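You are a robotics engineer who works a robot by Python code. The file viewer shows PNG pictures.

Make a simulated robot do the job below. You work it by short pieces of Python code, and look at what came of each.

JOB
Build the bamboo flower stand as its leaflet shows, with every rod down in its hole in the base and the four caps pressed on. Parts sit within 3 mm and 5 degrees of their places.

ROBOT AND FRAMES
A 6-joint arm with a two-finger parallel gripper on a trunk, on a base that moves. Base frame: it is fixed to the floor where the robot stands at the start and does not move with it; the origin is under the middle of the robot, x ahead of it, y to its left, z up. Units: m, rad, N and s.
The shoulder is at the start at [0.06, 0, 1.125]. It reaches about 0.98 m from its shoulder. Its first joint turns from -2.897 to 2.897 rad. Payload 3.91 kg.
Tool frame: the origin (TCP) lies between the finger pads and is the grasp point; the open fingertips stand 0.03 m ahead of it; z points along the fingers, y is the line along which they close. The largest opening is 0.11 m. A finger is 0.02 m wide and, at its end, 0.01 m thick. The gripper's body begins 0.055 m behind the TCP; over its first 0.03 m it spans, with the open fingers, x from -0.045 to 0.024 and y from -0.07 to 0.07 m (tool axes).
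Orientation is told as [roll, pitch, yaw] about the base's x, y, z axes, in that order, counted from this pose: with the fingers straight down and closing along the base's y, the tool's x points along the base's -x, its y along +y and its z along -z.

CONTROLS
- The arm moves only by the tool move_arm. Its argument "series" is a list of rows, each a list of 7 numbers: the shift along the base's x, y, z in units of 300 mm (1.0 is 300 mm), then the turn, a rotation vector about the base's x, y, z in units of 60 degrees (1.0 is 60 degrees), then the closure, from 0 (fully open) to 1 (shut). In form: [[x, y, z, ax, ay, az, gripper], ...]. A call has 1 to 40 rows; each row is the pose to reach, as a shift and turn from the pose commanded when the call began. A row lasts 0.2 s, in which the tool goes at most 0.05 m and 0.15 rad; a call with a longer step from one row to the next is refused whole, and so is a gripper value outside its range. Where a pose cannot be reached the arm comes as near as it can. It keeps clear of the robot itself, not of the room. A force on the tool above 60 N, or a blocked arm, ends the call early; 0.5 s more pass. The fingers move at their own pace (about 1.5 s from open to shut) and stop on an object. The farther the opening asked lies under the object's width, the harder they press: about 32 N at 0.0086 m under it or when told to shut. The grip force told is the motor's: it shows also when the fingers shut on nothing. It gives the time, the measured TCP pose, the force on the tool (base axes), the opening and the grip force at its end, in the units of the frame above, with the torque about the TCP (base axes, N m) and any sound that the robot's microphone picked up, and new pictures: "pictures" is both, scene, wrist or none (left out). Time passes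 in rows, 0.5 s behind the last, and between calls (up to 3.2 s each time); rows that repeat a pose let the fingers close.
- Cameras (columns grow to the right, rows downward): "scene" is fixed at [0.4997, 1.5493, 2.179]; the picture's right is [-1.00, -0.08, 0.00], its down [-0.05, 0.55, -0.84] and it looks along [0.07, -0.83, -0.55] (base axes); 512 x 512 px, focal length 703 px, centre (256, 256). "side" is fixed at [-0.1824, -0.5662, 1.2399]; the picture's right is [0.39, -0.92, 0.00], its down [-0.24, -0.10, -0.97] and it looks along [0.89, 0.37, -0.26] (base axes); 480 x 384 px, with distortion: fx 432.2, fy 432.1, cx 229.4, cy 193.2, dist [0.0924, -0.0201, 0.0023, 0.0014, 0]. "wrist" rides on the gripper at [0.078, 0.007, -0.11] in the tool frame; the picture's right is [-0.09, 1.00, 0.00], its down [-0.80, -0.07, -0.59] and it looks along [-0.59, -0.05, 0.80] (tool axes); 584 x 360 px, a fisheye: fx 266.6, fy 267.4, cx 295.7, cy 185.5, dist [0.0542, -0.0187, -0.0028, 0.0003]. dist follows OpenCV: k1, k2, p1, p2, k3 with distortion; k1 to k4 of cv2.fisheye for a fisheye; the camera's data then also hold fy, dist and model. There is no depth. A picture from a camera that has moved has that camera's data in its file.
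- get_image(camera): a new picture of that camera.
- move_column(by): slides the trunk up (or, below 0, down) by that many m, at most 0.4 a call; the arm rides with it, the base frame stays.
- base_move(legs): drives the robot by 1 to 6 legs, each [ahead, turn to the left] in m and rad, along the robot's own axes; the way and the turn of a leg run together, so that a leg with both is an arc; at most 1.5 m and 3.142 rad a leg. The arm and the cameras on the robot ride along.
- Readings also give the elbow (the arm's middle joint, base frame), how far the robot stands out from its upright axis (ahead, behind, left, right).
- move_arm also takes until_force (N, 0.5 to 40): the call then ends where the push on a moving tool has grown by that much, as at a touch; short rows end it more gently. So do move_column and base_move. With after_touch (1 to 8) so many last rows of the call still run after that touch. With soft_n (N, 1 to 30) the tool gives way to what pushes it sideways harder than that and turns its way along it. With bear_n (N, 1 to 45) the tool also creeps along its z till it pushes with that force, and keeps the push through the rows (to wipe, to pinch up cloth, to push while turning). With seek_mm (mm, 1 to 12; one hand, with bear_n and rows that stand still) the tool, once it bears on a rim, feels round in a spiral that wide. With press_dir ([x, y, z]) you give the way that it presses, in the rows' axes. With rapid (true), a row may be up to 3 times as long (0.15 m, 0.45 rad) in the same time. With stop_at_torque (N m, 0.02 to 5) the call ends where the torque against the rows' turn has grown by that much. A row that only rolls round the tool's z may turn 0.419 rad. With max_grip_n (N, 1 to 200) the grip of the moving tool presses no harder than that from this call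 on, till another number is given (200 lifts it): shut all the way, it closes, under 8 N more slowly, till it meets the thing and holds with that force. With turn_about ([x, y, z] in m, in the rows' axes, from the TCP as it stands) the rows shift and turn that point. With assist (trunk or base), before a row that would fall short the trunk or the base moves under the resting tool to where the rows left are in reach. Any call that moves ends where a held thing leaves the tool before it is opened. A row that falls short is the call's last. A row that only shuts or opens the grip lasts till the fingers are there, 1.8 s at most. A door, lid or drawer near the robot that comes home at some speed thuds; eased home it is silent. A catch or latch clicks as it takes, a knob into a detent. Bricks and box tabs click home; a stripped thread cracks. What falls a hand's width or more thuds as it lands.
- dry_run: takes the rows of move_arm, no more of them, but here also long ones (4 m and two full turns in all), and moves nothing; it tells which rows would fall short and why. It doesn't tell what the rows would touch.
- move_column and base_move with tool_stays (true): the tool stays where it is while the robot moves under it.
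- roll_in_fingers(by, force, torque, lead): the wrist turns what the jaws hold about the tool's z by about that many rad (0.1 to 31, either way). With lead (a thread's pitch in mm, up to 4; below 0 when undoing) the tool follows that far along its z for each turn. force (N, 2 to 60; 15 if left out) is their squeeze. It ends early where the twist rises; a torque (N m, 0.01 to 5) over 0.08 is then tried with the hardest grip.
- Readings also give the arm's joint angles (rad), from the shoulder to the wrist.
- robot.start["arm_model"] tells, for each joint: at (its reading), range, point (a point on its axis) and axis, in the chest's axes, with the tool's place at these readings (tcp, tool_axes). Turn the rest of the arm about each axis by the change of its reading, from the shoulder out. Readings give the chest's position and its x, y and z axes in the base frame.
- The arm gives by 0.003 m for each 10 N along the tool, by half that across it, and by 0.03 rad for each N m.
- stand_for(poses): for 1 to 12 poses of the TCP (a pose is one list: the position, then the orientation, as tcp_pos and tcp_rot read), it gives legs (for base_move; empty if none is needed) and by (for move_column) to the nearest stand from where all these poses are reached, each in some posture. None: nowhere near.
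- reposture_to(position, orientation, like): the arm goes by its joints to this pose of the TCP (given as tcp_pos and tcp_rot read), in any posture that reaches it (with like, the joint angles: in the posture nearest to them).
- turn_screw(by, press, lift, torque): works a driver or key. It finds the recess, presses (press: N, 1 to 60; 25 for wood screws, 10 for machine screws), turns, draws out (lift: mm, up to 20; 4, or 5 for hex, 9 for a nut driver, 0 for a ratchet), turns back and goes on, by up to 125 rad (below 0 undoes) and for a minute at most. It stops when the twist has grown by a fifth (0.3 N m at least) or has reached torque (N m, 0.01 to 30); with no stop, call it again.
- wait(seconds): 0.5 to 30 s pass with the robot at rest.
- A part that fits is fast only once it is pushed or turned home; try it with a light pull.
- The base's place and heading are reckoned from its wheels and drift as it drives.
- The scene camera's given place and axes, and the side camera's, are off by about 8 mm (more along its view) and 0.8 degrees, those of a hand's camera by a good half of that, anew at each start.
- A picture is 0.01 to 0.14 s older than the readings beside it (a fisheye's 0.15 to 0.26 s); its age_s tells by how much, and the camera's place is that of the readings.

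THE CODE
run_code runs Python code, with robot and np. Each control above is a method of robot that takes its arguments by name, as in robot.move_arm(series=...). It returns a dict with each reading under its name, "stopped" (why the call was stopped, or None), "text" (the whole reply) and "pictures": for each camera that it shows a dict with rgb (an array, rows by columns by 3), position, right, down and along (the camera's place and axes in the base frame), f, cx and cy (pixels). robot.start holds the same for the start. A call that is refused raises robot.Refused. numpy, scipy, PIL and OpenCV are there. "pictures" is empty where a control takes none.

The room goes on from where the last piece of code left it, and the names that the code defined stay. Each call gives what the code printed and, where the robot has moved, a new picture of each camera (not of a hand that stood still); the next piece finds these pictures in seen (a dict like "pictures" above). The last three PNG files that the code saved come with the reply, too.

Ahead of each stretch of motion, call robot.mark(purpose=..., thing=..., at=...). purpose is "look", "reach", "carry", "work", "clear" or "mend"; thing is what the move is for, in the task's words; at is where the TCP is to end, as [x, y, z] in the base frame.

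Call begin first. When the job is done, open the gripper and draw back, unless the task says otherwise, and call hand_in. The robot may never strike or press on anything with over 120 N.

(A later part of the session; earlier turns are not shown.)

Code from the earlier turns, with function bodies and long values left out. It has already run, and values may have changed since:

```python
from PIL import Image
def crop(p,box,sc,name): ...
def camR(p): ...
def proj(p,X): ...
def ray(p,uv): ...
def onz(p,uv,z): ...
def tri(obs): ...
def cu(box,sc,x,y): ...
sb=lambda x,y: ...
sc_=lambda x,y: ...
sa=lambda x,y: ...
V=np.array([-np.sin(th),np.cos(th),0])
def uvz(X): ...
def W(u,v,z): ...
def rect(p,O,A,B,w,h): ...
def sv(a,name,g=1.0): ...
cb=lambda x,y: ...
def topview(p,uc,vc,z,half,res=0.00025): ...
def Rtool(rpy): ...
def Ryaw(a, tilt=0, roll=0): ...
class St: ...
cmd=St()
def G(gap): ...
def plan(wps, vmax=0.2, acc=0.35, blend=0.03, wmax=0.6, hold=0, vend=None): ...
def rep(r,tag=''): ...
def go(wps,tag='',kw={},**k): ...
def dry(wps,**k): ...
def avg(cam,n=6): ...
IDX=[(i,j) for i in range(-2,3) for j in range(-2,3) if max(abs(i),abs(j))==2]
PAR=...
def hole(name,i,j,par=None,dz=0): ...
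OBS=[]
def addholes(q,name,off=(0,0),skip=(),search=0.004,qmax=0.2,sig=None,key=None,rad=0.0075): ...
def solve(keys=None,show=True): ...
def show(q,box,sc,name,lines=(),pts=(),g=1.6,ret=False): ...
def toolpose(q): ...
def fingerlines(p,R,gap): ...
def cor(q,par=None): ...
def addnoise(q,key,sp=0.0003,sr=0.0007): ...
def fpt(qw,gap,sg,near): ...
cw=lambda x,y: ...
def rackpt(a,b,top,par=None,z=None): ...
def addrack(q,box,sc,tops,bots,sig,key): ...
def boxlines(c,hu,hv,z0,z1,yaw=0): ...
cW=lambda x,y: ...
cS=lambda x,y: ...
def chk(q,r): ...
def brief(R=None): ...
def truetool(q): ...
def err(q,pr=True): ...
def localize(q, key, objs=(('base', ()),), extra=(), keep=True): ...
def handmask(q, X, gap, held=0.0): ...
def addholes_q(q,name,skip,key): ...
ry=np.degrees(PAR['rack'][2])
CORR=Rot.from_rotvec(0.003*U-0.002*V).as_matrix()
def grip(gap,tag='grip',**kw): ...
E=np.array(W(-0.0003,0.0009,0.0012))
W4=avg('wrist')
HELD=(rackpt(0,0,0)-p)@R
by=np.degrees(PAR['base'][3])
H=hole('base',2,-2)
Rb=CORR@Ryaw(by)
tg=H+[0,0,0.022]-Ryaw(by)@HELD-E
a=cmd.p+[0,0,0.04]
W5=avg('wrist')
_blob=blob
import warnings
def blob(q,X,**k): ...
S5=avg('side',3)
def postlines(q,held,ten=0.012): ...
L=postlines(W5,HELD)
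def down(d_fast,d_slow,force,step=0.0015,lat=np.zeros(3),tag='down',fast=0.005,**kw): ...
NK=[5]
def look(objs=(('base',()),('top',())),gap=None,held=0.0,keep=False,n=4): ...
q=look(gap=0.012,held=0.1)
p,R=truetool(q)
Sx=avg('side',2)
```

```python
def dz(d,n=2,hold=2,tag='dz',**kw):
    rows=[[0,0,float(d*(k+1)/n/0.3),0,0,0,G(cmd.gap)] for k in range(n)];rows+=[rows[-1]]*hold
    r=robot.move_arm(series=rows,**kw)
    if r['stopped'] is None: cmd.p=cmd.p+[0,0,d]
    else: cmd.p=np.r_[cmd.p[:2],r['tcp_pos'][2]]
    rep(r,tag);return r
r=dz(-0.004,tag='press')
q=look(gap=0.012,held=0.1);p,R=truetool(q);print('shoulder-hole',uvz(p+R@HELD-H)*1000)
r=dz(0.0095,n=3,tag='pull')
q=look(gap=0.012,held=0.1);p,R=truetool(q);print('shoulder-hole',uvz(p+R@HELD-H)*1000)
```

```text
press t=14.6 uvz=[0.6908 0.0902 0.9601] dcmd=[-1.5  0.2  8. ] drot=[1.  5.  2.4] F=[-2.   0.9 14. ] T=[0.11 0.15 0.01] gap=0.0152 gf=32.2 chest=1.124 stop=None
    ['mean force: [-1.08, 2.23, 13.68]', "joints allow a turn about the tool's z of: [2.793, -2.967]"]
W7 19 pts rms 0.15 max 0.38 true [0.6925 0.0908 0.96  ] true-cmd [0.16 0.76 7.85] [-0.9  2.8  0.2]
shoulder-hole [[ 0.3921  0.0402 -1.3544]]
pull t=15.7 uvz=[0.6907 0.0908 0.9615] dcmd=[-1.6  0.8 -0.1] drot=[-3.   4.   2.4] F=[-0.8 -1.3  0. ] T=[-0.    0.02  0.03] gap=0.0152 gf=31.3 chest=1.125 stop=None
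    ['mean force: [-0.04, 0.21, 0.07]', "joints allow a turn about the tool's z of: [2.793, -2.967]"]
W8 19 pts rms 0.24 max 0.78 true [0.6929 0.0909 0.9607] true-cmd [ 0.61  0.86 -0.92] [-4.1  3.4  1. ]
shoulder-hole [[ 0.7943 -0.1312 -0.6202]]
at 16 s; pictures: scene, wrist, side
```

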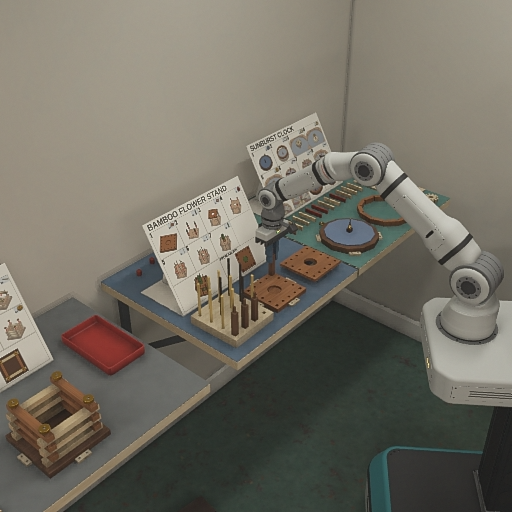

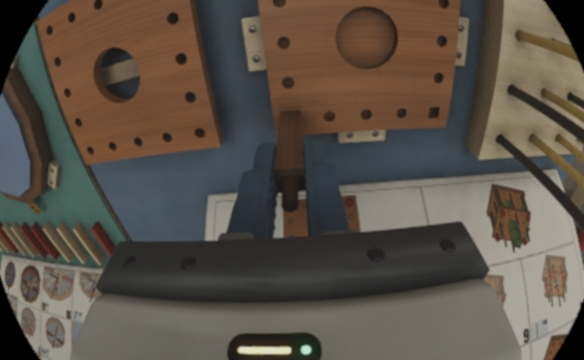

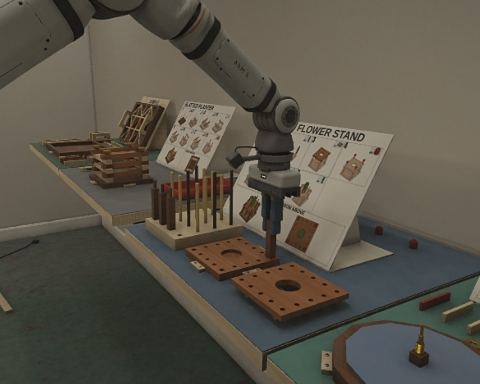

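```python
def resid_list(q,name):
    qc=cor(q);out=[]
    for (i,j) in IDX:
        X=hole(name,i,j);px=proj(qc,X)[0]
        if not(25<px[0]<560 and 5<px[1]<235) or handmask(q,X,q['gap'],q['held']): continue
        b=blob(qc,X,search=0.003,rad=0.007)
        if b is None or b[1]>0.15 or b[2]<0.35: continue
        out.append(((i,j),(b[0]-px).round(2).tolist()))
    return out
print(resid_list(q,'base'));print(resid_list(q,'top'))
for nm in ('base','top'): qq=look(objs=((nm,()),),gap=0.012,held=0.1,n=8)
Sy=avg('side',4)
Image.fromarray(np.hstack([show(cor(x),(245,225,295,285),9,None,g=1.9,ret=True) for x in (Sx,Sy)]+[show(dict(Sy,rgb=(Sy['rgb']-Sx['rgb'])*3+70),(245,225,295,285),9,None,g=1.9,ret=True)])).save('a.png')
```

```text
[((0, -2), [-0.33, 0.78]), ((0, 2), [-0.12, -0.11]), ((1, -2), [0.01, 0.64]), ((1, 2), [0.03, -0.3]), ((2, -1), [-0.04, 0.47]), ((2, 0), [0.11, 0.35]), ((2, 1), [0.14, 0.2]), ((2, 2), [0.15, -0.04])]
[((-2, -2), [-0.07, 0.16]), ((-1, -2), [-0.01, 0.11]), ((0, -2), [0.04, 0.15]), ((0, 2), [0.08, -0.15]), ((1, -2), [-0.04, 0.03]), ((1, 2), [0.08, -0.19]), ((2, -2), [-0.07, -0.11]), ((2, -1), [-0.08, -0.16]), ((2, 0), [0.02, -0.31]), ((2, 1), [-0.06, -0.31]), ((2, 2), [0.03, -0.27])]
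W9 8 pts rms 0.09 max 0.24 true [0.6925 0.0907 0.9603] true-cmd [ 0.22  0.61 -1.33] [-1.4  3.3 -3.1]
W10 11 pts rms 0.06 max 0.12 true [0.6929 0.0909 0.9617] true-cmd [0.65 0.8  0.02] [-0.2  2.9  0.4]
at 16 s; pictures: a.png
```

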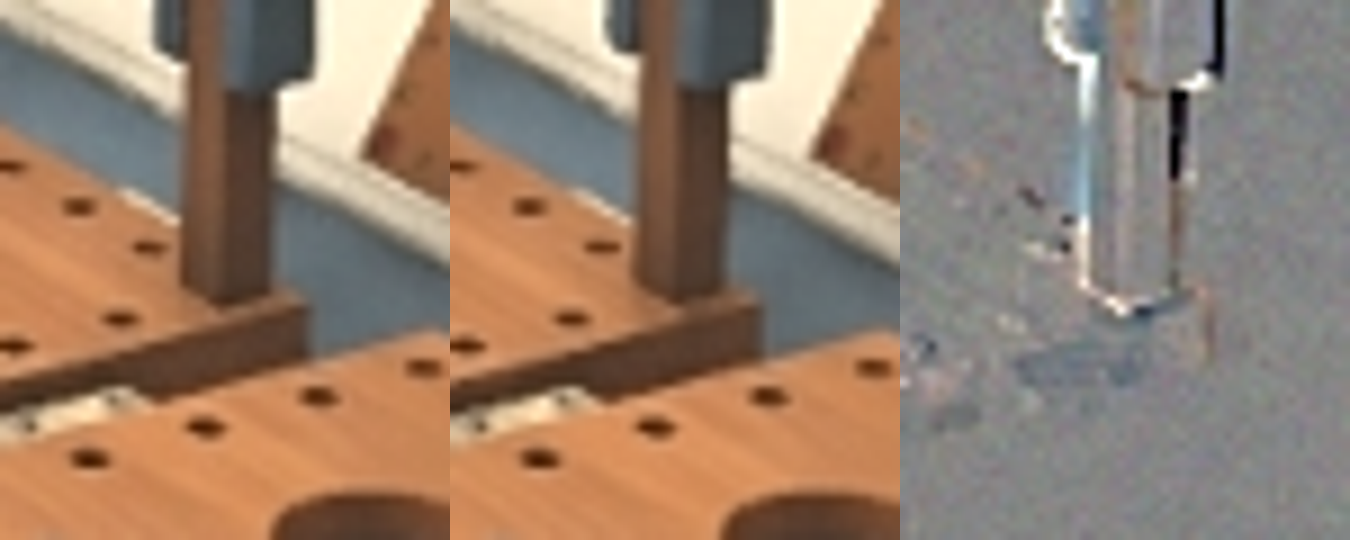

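```python
r=robot.move_arm(series=[[0,0,-0.002/0.3,0,0,0,1]]*2+[[0,0,-0.002/0.3,0,0,0,G(0.03)]]);cmd.p=cmd.p+[0,0,-0.002];cmd.gap=0.03;rep(r,'release')
def reach_post(b,via):
    X=rackpt(0,b,1,z=0.955);tgt=np.r_[X[:2],0.972]-W(-0.0003,0.001,0)
    robot.mark(purpose='reach',thing=['first','second','third','fourth'][b]+' post',at=list(tgt))
    Rr=CORR@Ryaw(ry)
    wp=[(np.r_[cmd.p[:2],1.045],None,None)]+[(x,Rr,None) for x in via]+[(np.r_[tgt[:2],1.05],Rr,0.03),(tgt,Rr,0.03)]
    r=go(wp,f'at post{b}',vmax=0.2,blend=[0.025]+[0.05]*len(via)+[0.025])
    q=look(gap=0.03);print('post',uvz(X))
    L=[]
    for bb in range(b,4): L+=boxlines(rackpt(0,bb,0),0.0075,0.0075,PAR['rack'][5],PAR['rack'][6]-0.02,PAR['rack'][2])
    show(cor(q),(100,20,450,240),4,'a.png',lines=L,pts=[hole('base',*k) for k in IDX]+[rackpt(a,b,t) for a in range(4) for b in range(4) for t in (0,1)],g=1.7)
    return q
q=reach_post(1,[W(0.585,0.21,1.05)])
```

```text
release t=16.8 uvz=[0.6923 0.0911 0.9605] dcmd=[0.  1.1 0.9] drot=[-3.   4.   2.4] F=[-0.4 -0.3  0. ] T=[-0.02 -0.01  0.02] gap=0.0302 gf=0.1 chest=1.125 stop=None
    ['mean force: [-0.04, 0.1, -0.01]', "joints allow a turn about the tool's z of: [2.793, -2.967]"]
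at post1 t=20.6 uvz=[0.5728 0.3177 0.9724] dcmd=[-0.8  1.6  0.4] drot=[-2.   1.  -1.8] F=[ 0.4  0.6 -0.5] T=[-0.01 -0.02 -0.01] gap=0.0302 gf=0.0 chest=1.1251 stop=None
    ["joints allow a turn about the tool's z of: [2.443, -3.491]"]
W11 21 pts rms 0.16 max 0.36 true [0.574  0.318  0.9755] true-cmd [0.3  1.83 3.55] [-1.   1.2 -1. ]
post [[0.5734 0.3171 0.955 ]]
at 21 s; pictures: scene, wrist, side, a.png
```

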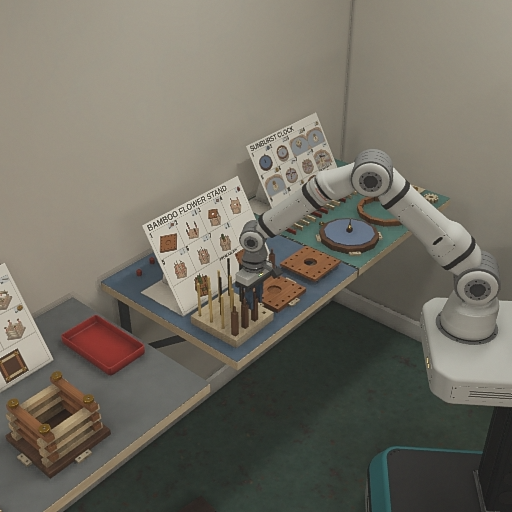

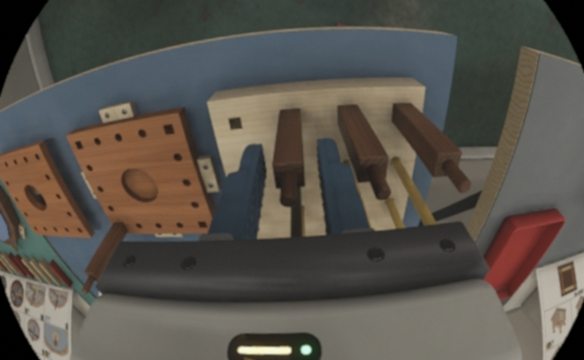

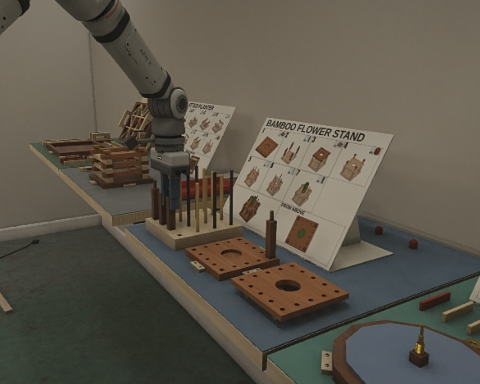

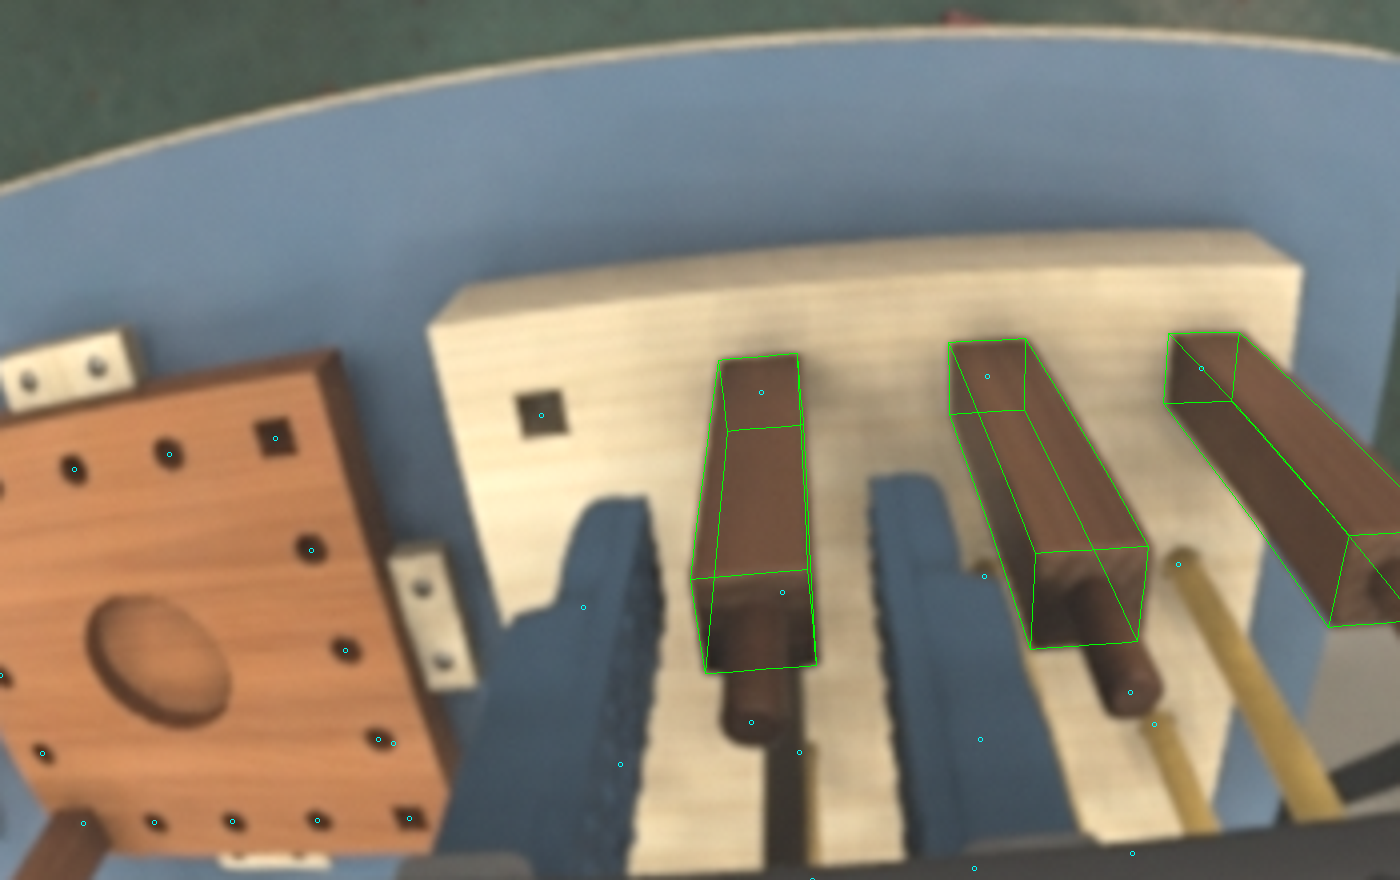

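```python
def carry_post(b,ij,yaw=0,via=()):
    global HELD,H,q
    r=grip(0.0)
    q=look(gap=0.012,held=0.09);p,R=truetool(q)
    HELD=(rackpt(0,b,0)-p)@R;print('shoulder in tool',HELD);HELD[1]=0.0003
    H=hole('base',*ij);Rn=Ryaw(np.degrees(PAR['base'][3])+yaw)
    robot.mark(purpose='carry',thing=['first','second','third','fourth'][b]+' post',at=list(H+[0,0,0.086]))
    tg=H+[0,0,0.017]-Rn@HELD-W(0,0.0005,0);a=cmd.p+[0,0,0.038];Rb=CORR@Rn
    wp=[(a,None,None)]+list(via)+[(tg+[0,0,0.025],Rb,None),(tg,Rb,None)]
    r=go(wp,'hover',vmax=0.16,blend=[0.015]+[0.04]*len(via)+[0.015])
    return hovercheck()
def hovercheck():
    global q,Sx,D
    q=look(objs=(('base',()),),gap=0.012,held=0.1,n=6);Sx=avg('side',3)
    L=postlines(q,HELD,0.008);p,R=truetool(q);D=p+R@(HELD+[0,0,0.008])-H;print('tenon-hole',uvz(D)*1000)
    show(cor(q),(230,60,400,190),7,'a.png',lines=L,pts=[hole('base',*k) for k in IDX],g=1.7)
    c=proj(cor(Sx),H)[0].astype(int);bx=(c[0]-25,c[1]-50,c[0]+25,c[1]+15)
    Image.fromarray(np.hstack([show(cor(Sx),bx,14,None,lines=LL,pts=[hole('base',*k) for k in IDX],g=1.9,ret=True) for LL in (L,[])])).save('b.png')
carry_post(1,(2,2),90,via=[(W(0.575,0.25,1.012),CORR@Ryaw(20),None)])
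```

```text
grip t=21.4 uvz=[0.5729 0.3176 0.9723] dcmd=[-0.7  1.4  0.3] drot=[-4.   1.  -1.8] F=[-0.5 -0.6  0.3] T=[-0.05 -0.02 -0.03] gap=0.0151 gf=31.5 chest=1.125 stop=None
    ['mean force: [-0.06, -0.19, -0.05]', "joints allow a turn about the tool's z of: [2.443, -3.491]"]
W12 20 pts rms 0.16 max 0.33 true [0.5735 0.3182 0.9733] true-cmd [-0.14  2.1   1.32] [-0.8  0.1 -0.4]
shoulder in tool [ 0.0004 -0.0012  0.0855]
hover t=26.0 uvz=[0.691  0.2079 0.9782] dcmd=[-1.7  1.  -0.1] drot=[-2.   1.   0.6] F=[-0.7  0.5 -0.9] T=[ 0.01 -0.01  0.  ] gap=0.0151 gf=32.3 chest=1.1251 stop=None
    ["joints allow a turn about the tool's z of: [4.189, -1.571]"]
W13 8 pts rms 0.08 max 0.16 true [0.6922 0.2069 0.9795] true-cmd [-0.53 -0.03  1.2 ] [-1.6  2.2 -4.3]
tenon-hole [[-0.5513 -0.4004 10.2   ]]
at 26 s; pictures: scene, wrist, side, a.png, b.png
```

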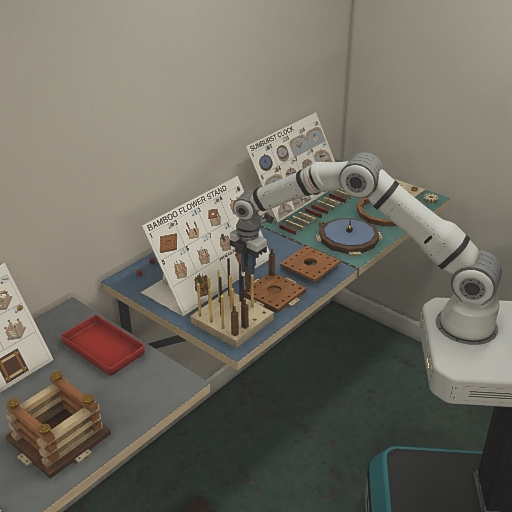

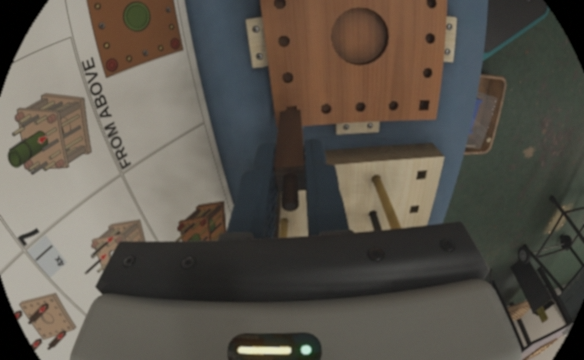

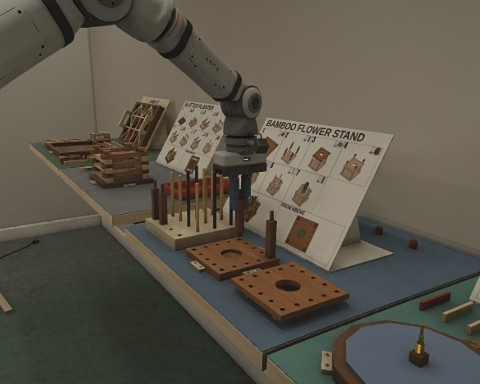

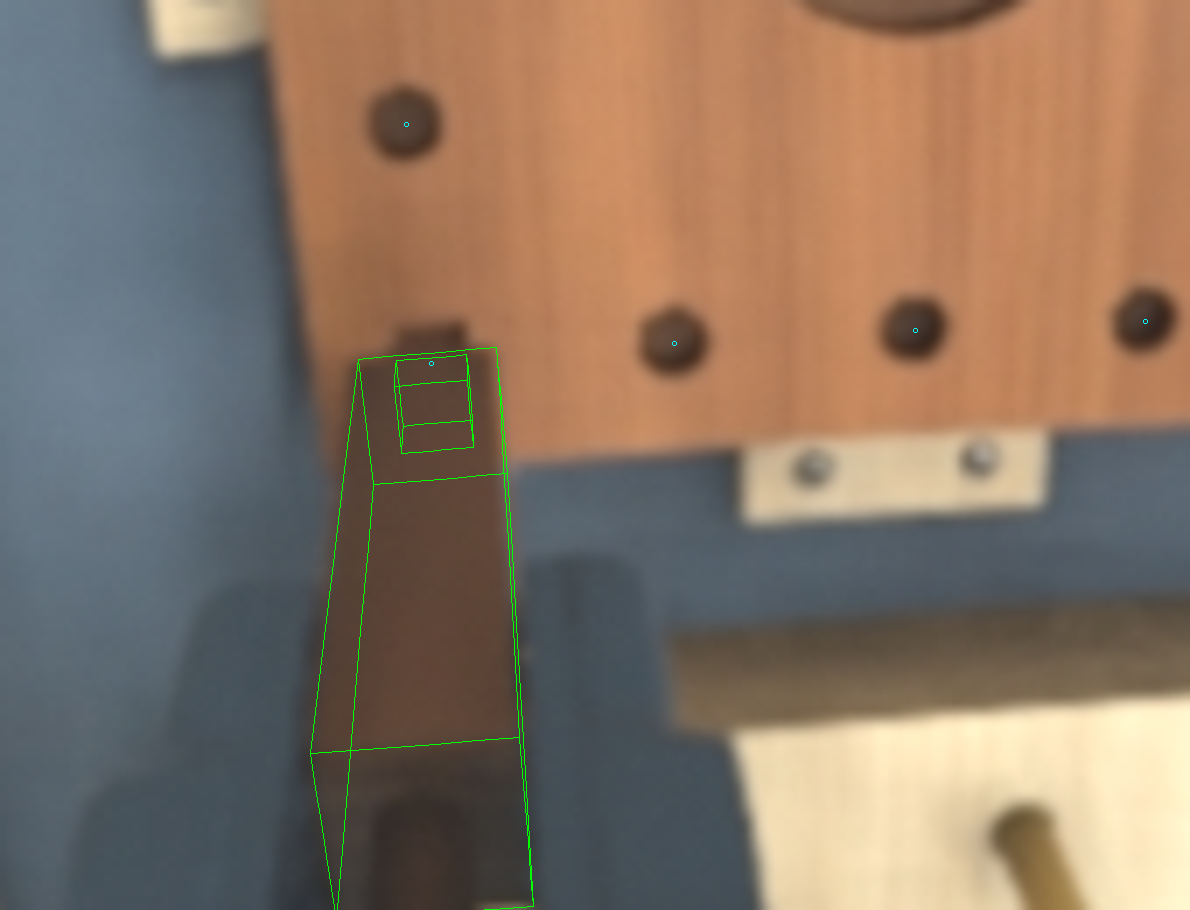

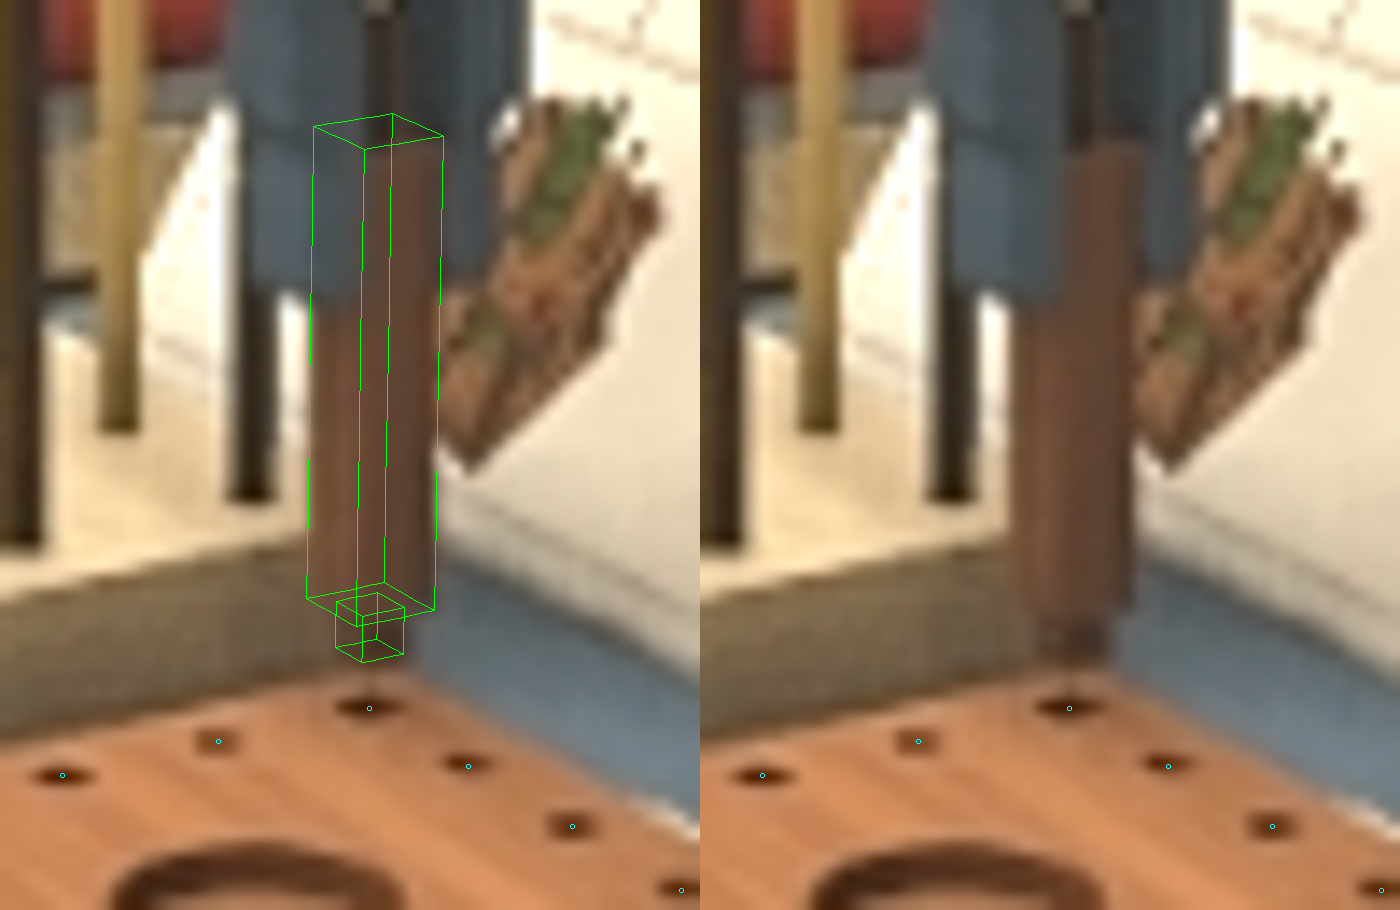

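```python
q_old=q
hovercheck()
print(q_old['age_s'],q['age_s'])
W13=q
crop(np.clip(q['rgb']*1.6,0,255).astype(np.uint8)[::-1,::-1],(344,0,584,360),3.5,'c.png')
```

```text
W14 8 pts rms 0.08 max 0.16 true [0.6922 0.2069 0.9795] true-cmd [-0.53 -0.03  1.19] [-1.6  2.2 -4.3]
tenon-hole [[-0.5532 -0.3976 10.1898]]
0.221 0.221
at 26 s; pictures: a.png, b.png, c.png
```

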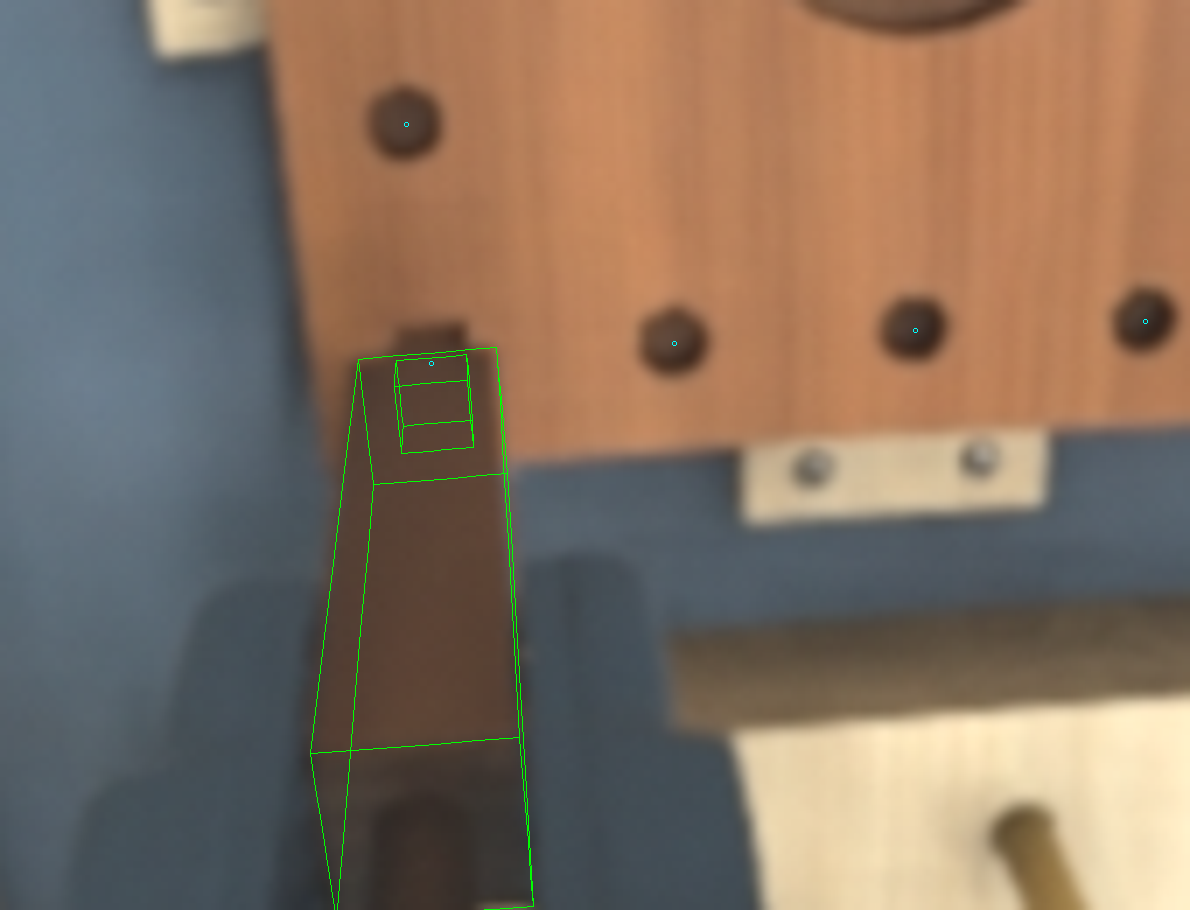

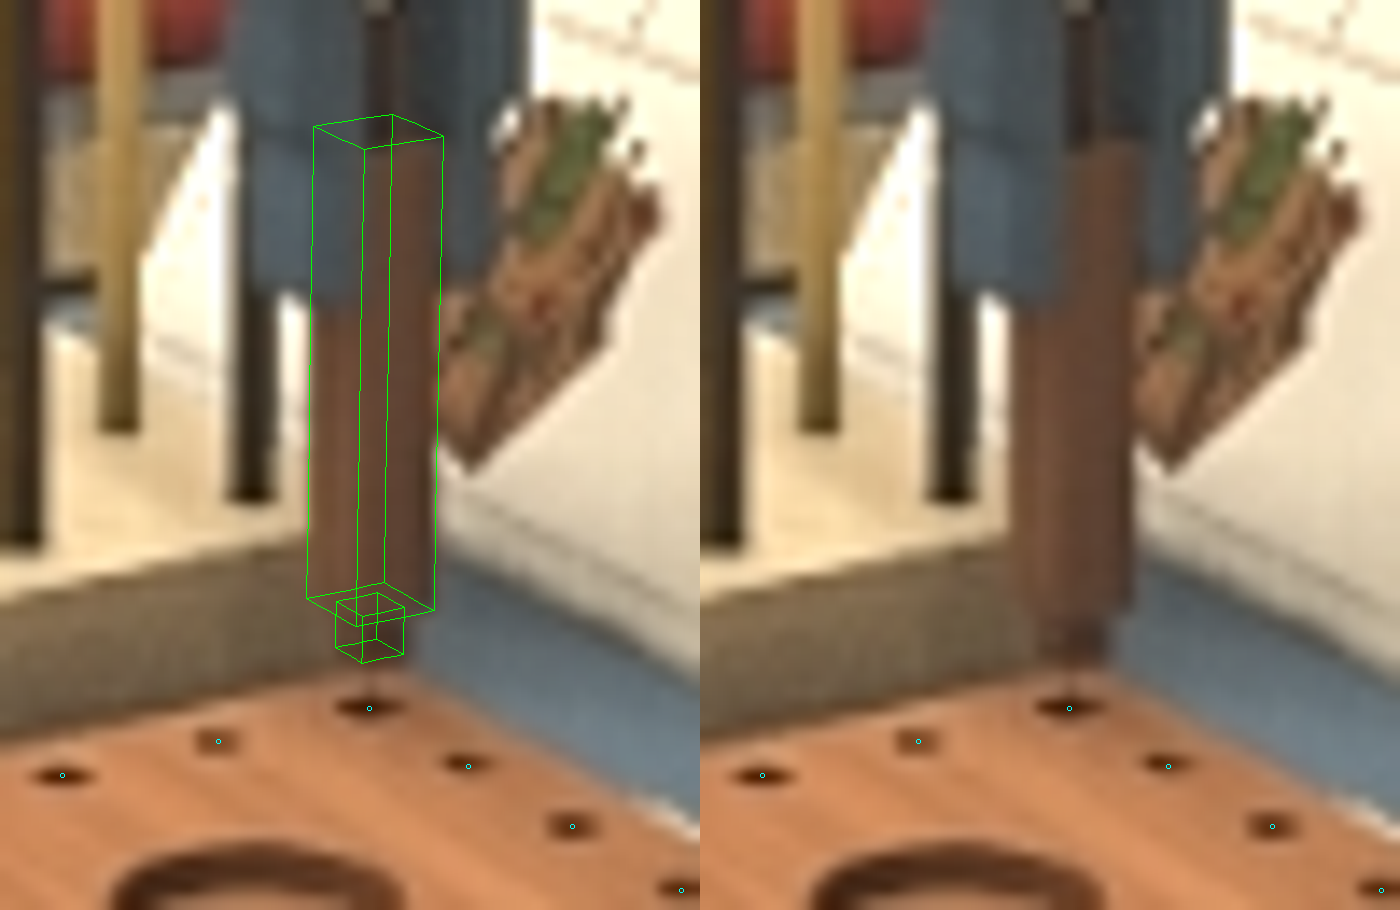

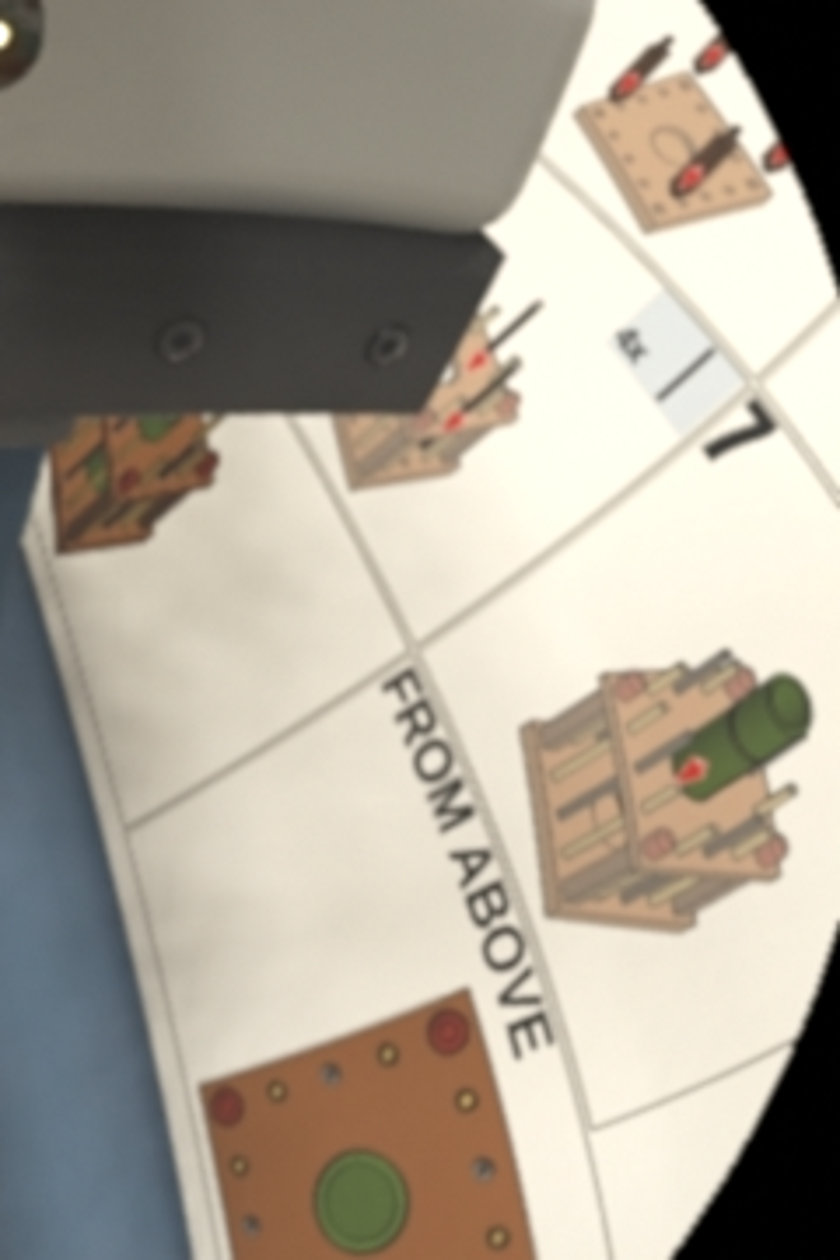

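```python
def seat_post(name,gain=0.8):
    global q
    robot.mark(purpose='work',thing=name,at=list(H+[0,0,0.0845]))
    r=down(max(D[2]-0.003,0.001),0.003+0.008+0.0045,8,lat=-gain*np.r_[D[:2],0],step=0.002)
    q=look(objs=(('base',()),),gap=0.012,held=0.1);p,R=truetool(q);e=p+R@HELD-H;print('shoulder-hole',uvz(e)*1000)
    return e[2]<0.001 and uvz(np.array(r['contact_force']))[0][2]>2
def release(gap=0.03,up=0.0):
    r=robot.move_arm(series=[[0,0,float(up/0.3),0,0,0,G(gap)]]+([[0,0,float(up/0.3),0,0,0,G(gap)]] if up else []));cmd.p=cmd.p+[0,0,up];cmd.gap=gap;rep(r,'release')
ok=seat_post('second post');print(ok)
if ok:
    robot.mark(purpose='clear',thing='second post',at=list(cmd.p+[0,0,0.08]))
    release()
    _go=go
    def go(wps,tag='',kw={},**k):
        k.setdefault('hold',1);return _go(wps,tag,kw,**k)
    q=reach_post(2,[W(0.60,0.25,1.07)])
```

```text
down t=28.8 uvz=[0.6904 0.2081 0.96  ] dcmd=[-2.8  0.9  0. ] drot=[-2.   1.   0.6] F=[-0.6 -0.5  1.3] T=[-0.01  0.02 -0.03] gap=0.015 gf=32.4 chest=1.125 stop=stopped in row 10: the force on the tool changed by as much as was asked; the commanded pose now lies on the row's line, as far along as the tool got
    ["joints allow a turn about the tool's z of: [4.189, -1.571]", "stopped in row 10: the force on the tool changed by as much as was asked; the commanded pose now lies on the row's line, as far along as the tool got"]
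W15 8 pts rms 0.09 max 0.19 true [0.6929 0.2081 0.9601] true-cmd [-0.29  0.87  0.12] [-3.3  2.5 -4.5]
shoulder-hole [[ 0.1064  0.6642 -1.1723]]
False
at 29 s; pictures: scene, wrist, side
```

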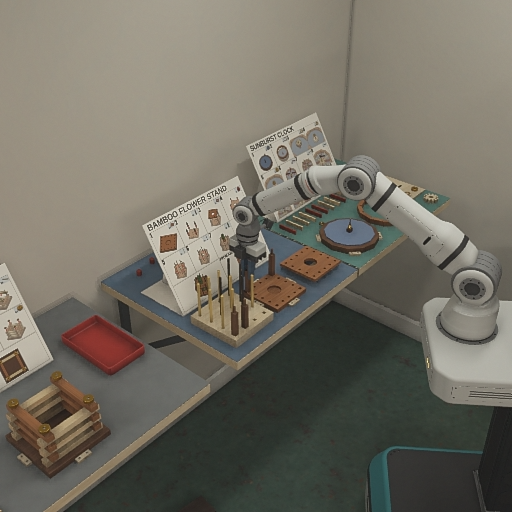

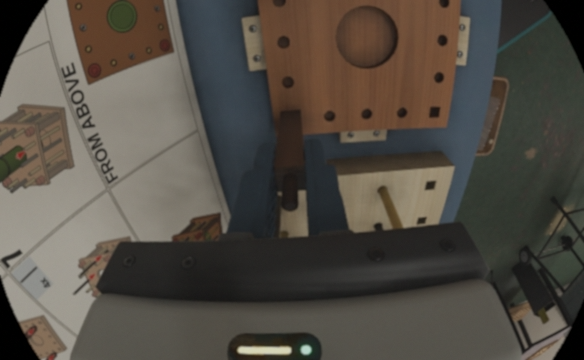

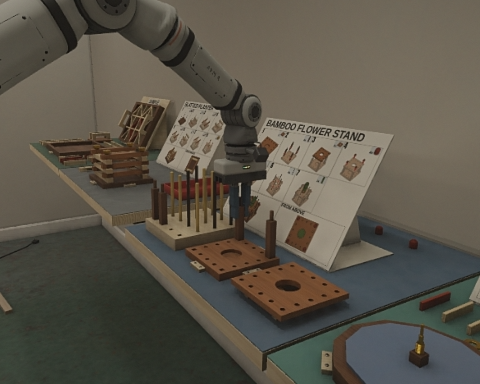

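```python
robot.mark(purpose='clear',thing='second post',at=list(cmd.p+[0,0,0.08]))
release()
_go=go
def go(wps,tag='',kw={},**k):
    k.setdefault('hold',1);return _go(wps,tag,kw,**k)
def reach_post(b,via,z0=1.045):
    X=rackpt(0,b,1,z=0.955);tgt=np.r_[X[:2],0.972]-W(-0.0002,0.0016,0)
    robot.mark(purpose='reach',thing=['first','second','third','fourth'][b]+' post',at=list(tgt))
    Rr=CORR@Ryaw(ry)
    wp=[(np.r_[cmd.p[:2],z0],None,None)]+list(via)+[(np.r_[tgt[:2],1.055],Rr,0.03),(tgt,Rr,0.03)]
    r=go(wp,f'at post{b}',vmax=0.2,blend=[0.025]+[0.05]*len(via)+[0.025])
    ex=[]
    q=look(gap=0.03);print('post',uvz(X))
    L=[]
    for bb in range(b,4): L+=boxlines(rackpt(0,bb,0),0.0075,0.0075,PAR['rack'][5],PAR['rack'][6]-0.02,PAR['rack'][2])
    show(cor(q),(100,20,450,240),4,'a.png',lines=L,pts=[hole('base',*k) for k in IDX]+[rackpt(a,b,t) for a in range(4) for b in range(4) for t in (0,1)],g=1.7)
    return q
q=reach_post(2,[(W(0.61,0.26,1.075),CORR@Ryaw(35),None)],z0=1.065)
```

```text
release t=29.5 uvz=[0.6905 0.2082 0.9595] dcmd=[-2.6  1.  -0.5] drot=[-4.   1.   0.6] F=[0.6 0.7 0.5] T=[ 0.01 -0.    0.02] gap=0.0299 gf=0.1 chest=1.125 stop=None
    ['mean force: [-0.3, 0.13, 0.35]', "joints allow a turn about the tool's z of: [4.189, -1.571]"]
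at post2 t=35.2 uvz=[0.5716 0.3596 0.9704] dcmd=[-1.3 -0.2 -1.6] drot=[-3.   1.   0.2] F=[ 0.   0.  -0.4] T=[ 0.04  0.01 -0.02] gap=0.0299 gf=0.1 chest=1.125 stop=None
    ["joints allow a turn about the tool's z of: [2.443, -3.491]"]
W16 18 pts rms 0.15 max 0.28 true [0.5732 0.3609 0.9721] true-cmd [0.26 1.13 0.08] [-0.1 -1.1  1.8]
post [[0.5727 0.3614 0.955 ]]
at 35 s; pictures: scene, wrist, side, a.png
```

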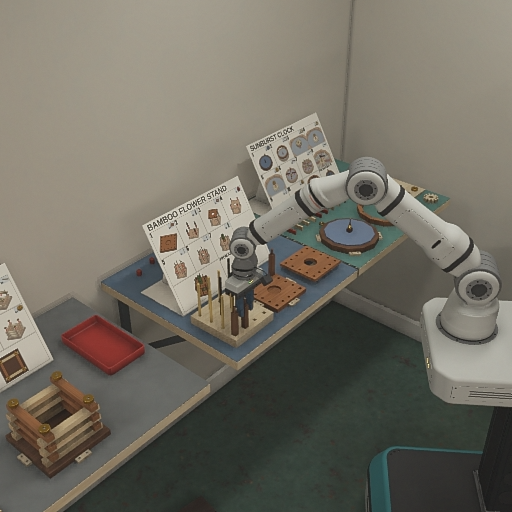

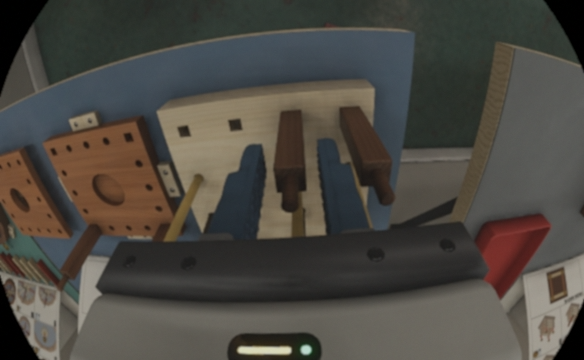

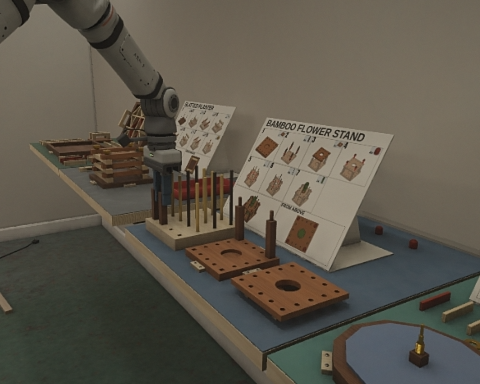

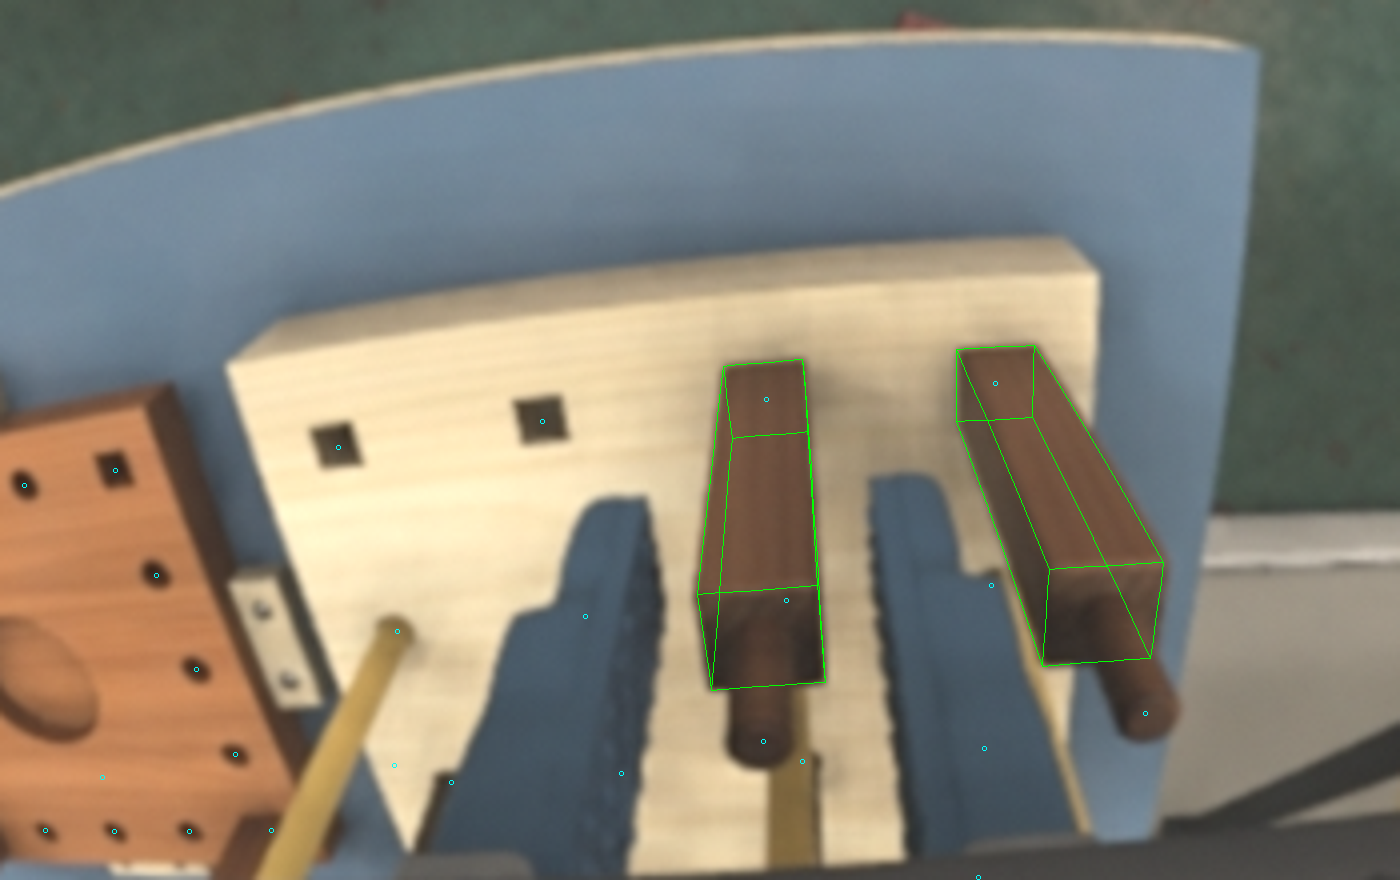

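```python
carry_post(2,(-2,-2),0,via=[])
```

```text
grip t=35.9 uvz=[0.5717 0.3596 0.9701] dcmd=[-1.2 -0.2 -1.9] drot=[-3.   1.   0.2] F=[ 0.  -0.2 -0.9] T=[ 0.01  0.03 -0.01] gap=0.0152 gf=31.9 chest=1.125 stop=None
    ['mean force: [-0.1, -0.22, -0.18]', "joints allow a turn about the tool's z of: [2.443, -3.491]"]
W17 18 pts rms 0.17 max 0.31 true [0.5728 0.3605 0.9721] true-cmd [-0.06  0.68  0.06] [-0.8 -1.1  2. ]
shoulder in tool [0.0004 0.0006 0.0842]
hover t=39.2 uvz=[0.5745 0.0916 0.9771] dcmd=[-1.5  0.6  0.1] drot=[0.  4.  3.4] F=[ 0.6  0.7 -0.7] T=[ 0.03  0.01 -0.03] gap=0.0152 gf=31.9 chest=1.1251 stop=None
    ["joints allow a turn about the tool's z of: [2.793, -3.142]"]
W18 8 pts rms 0.08 max 0.14 true [0.575  0.0915 0.9807] true-cmd [-0.91  0.51  3.68] [ 4.3 -1.7 -1.7]
tenon-hole [[-0.5718  0.6776 12.6851]]
at 39 s; pictures: scene, wrist, side, a.png, b.png
```

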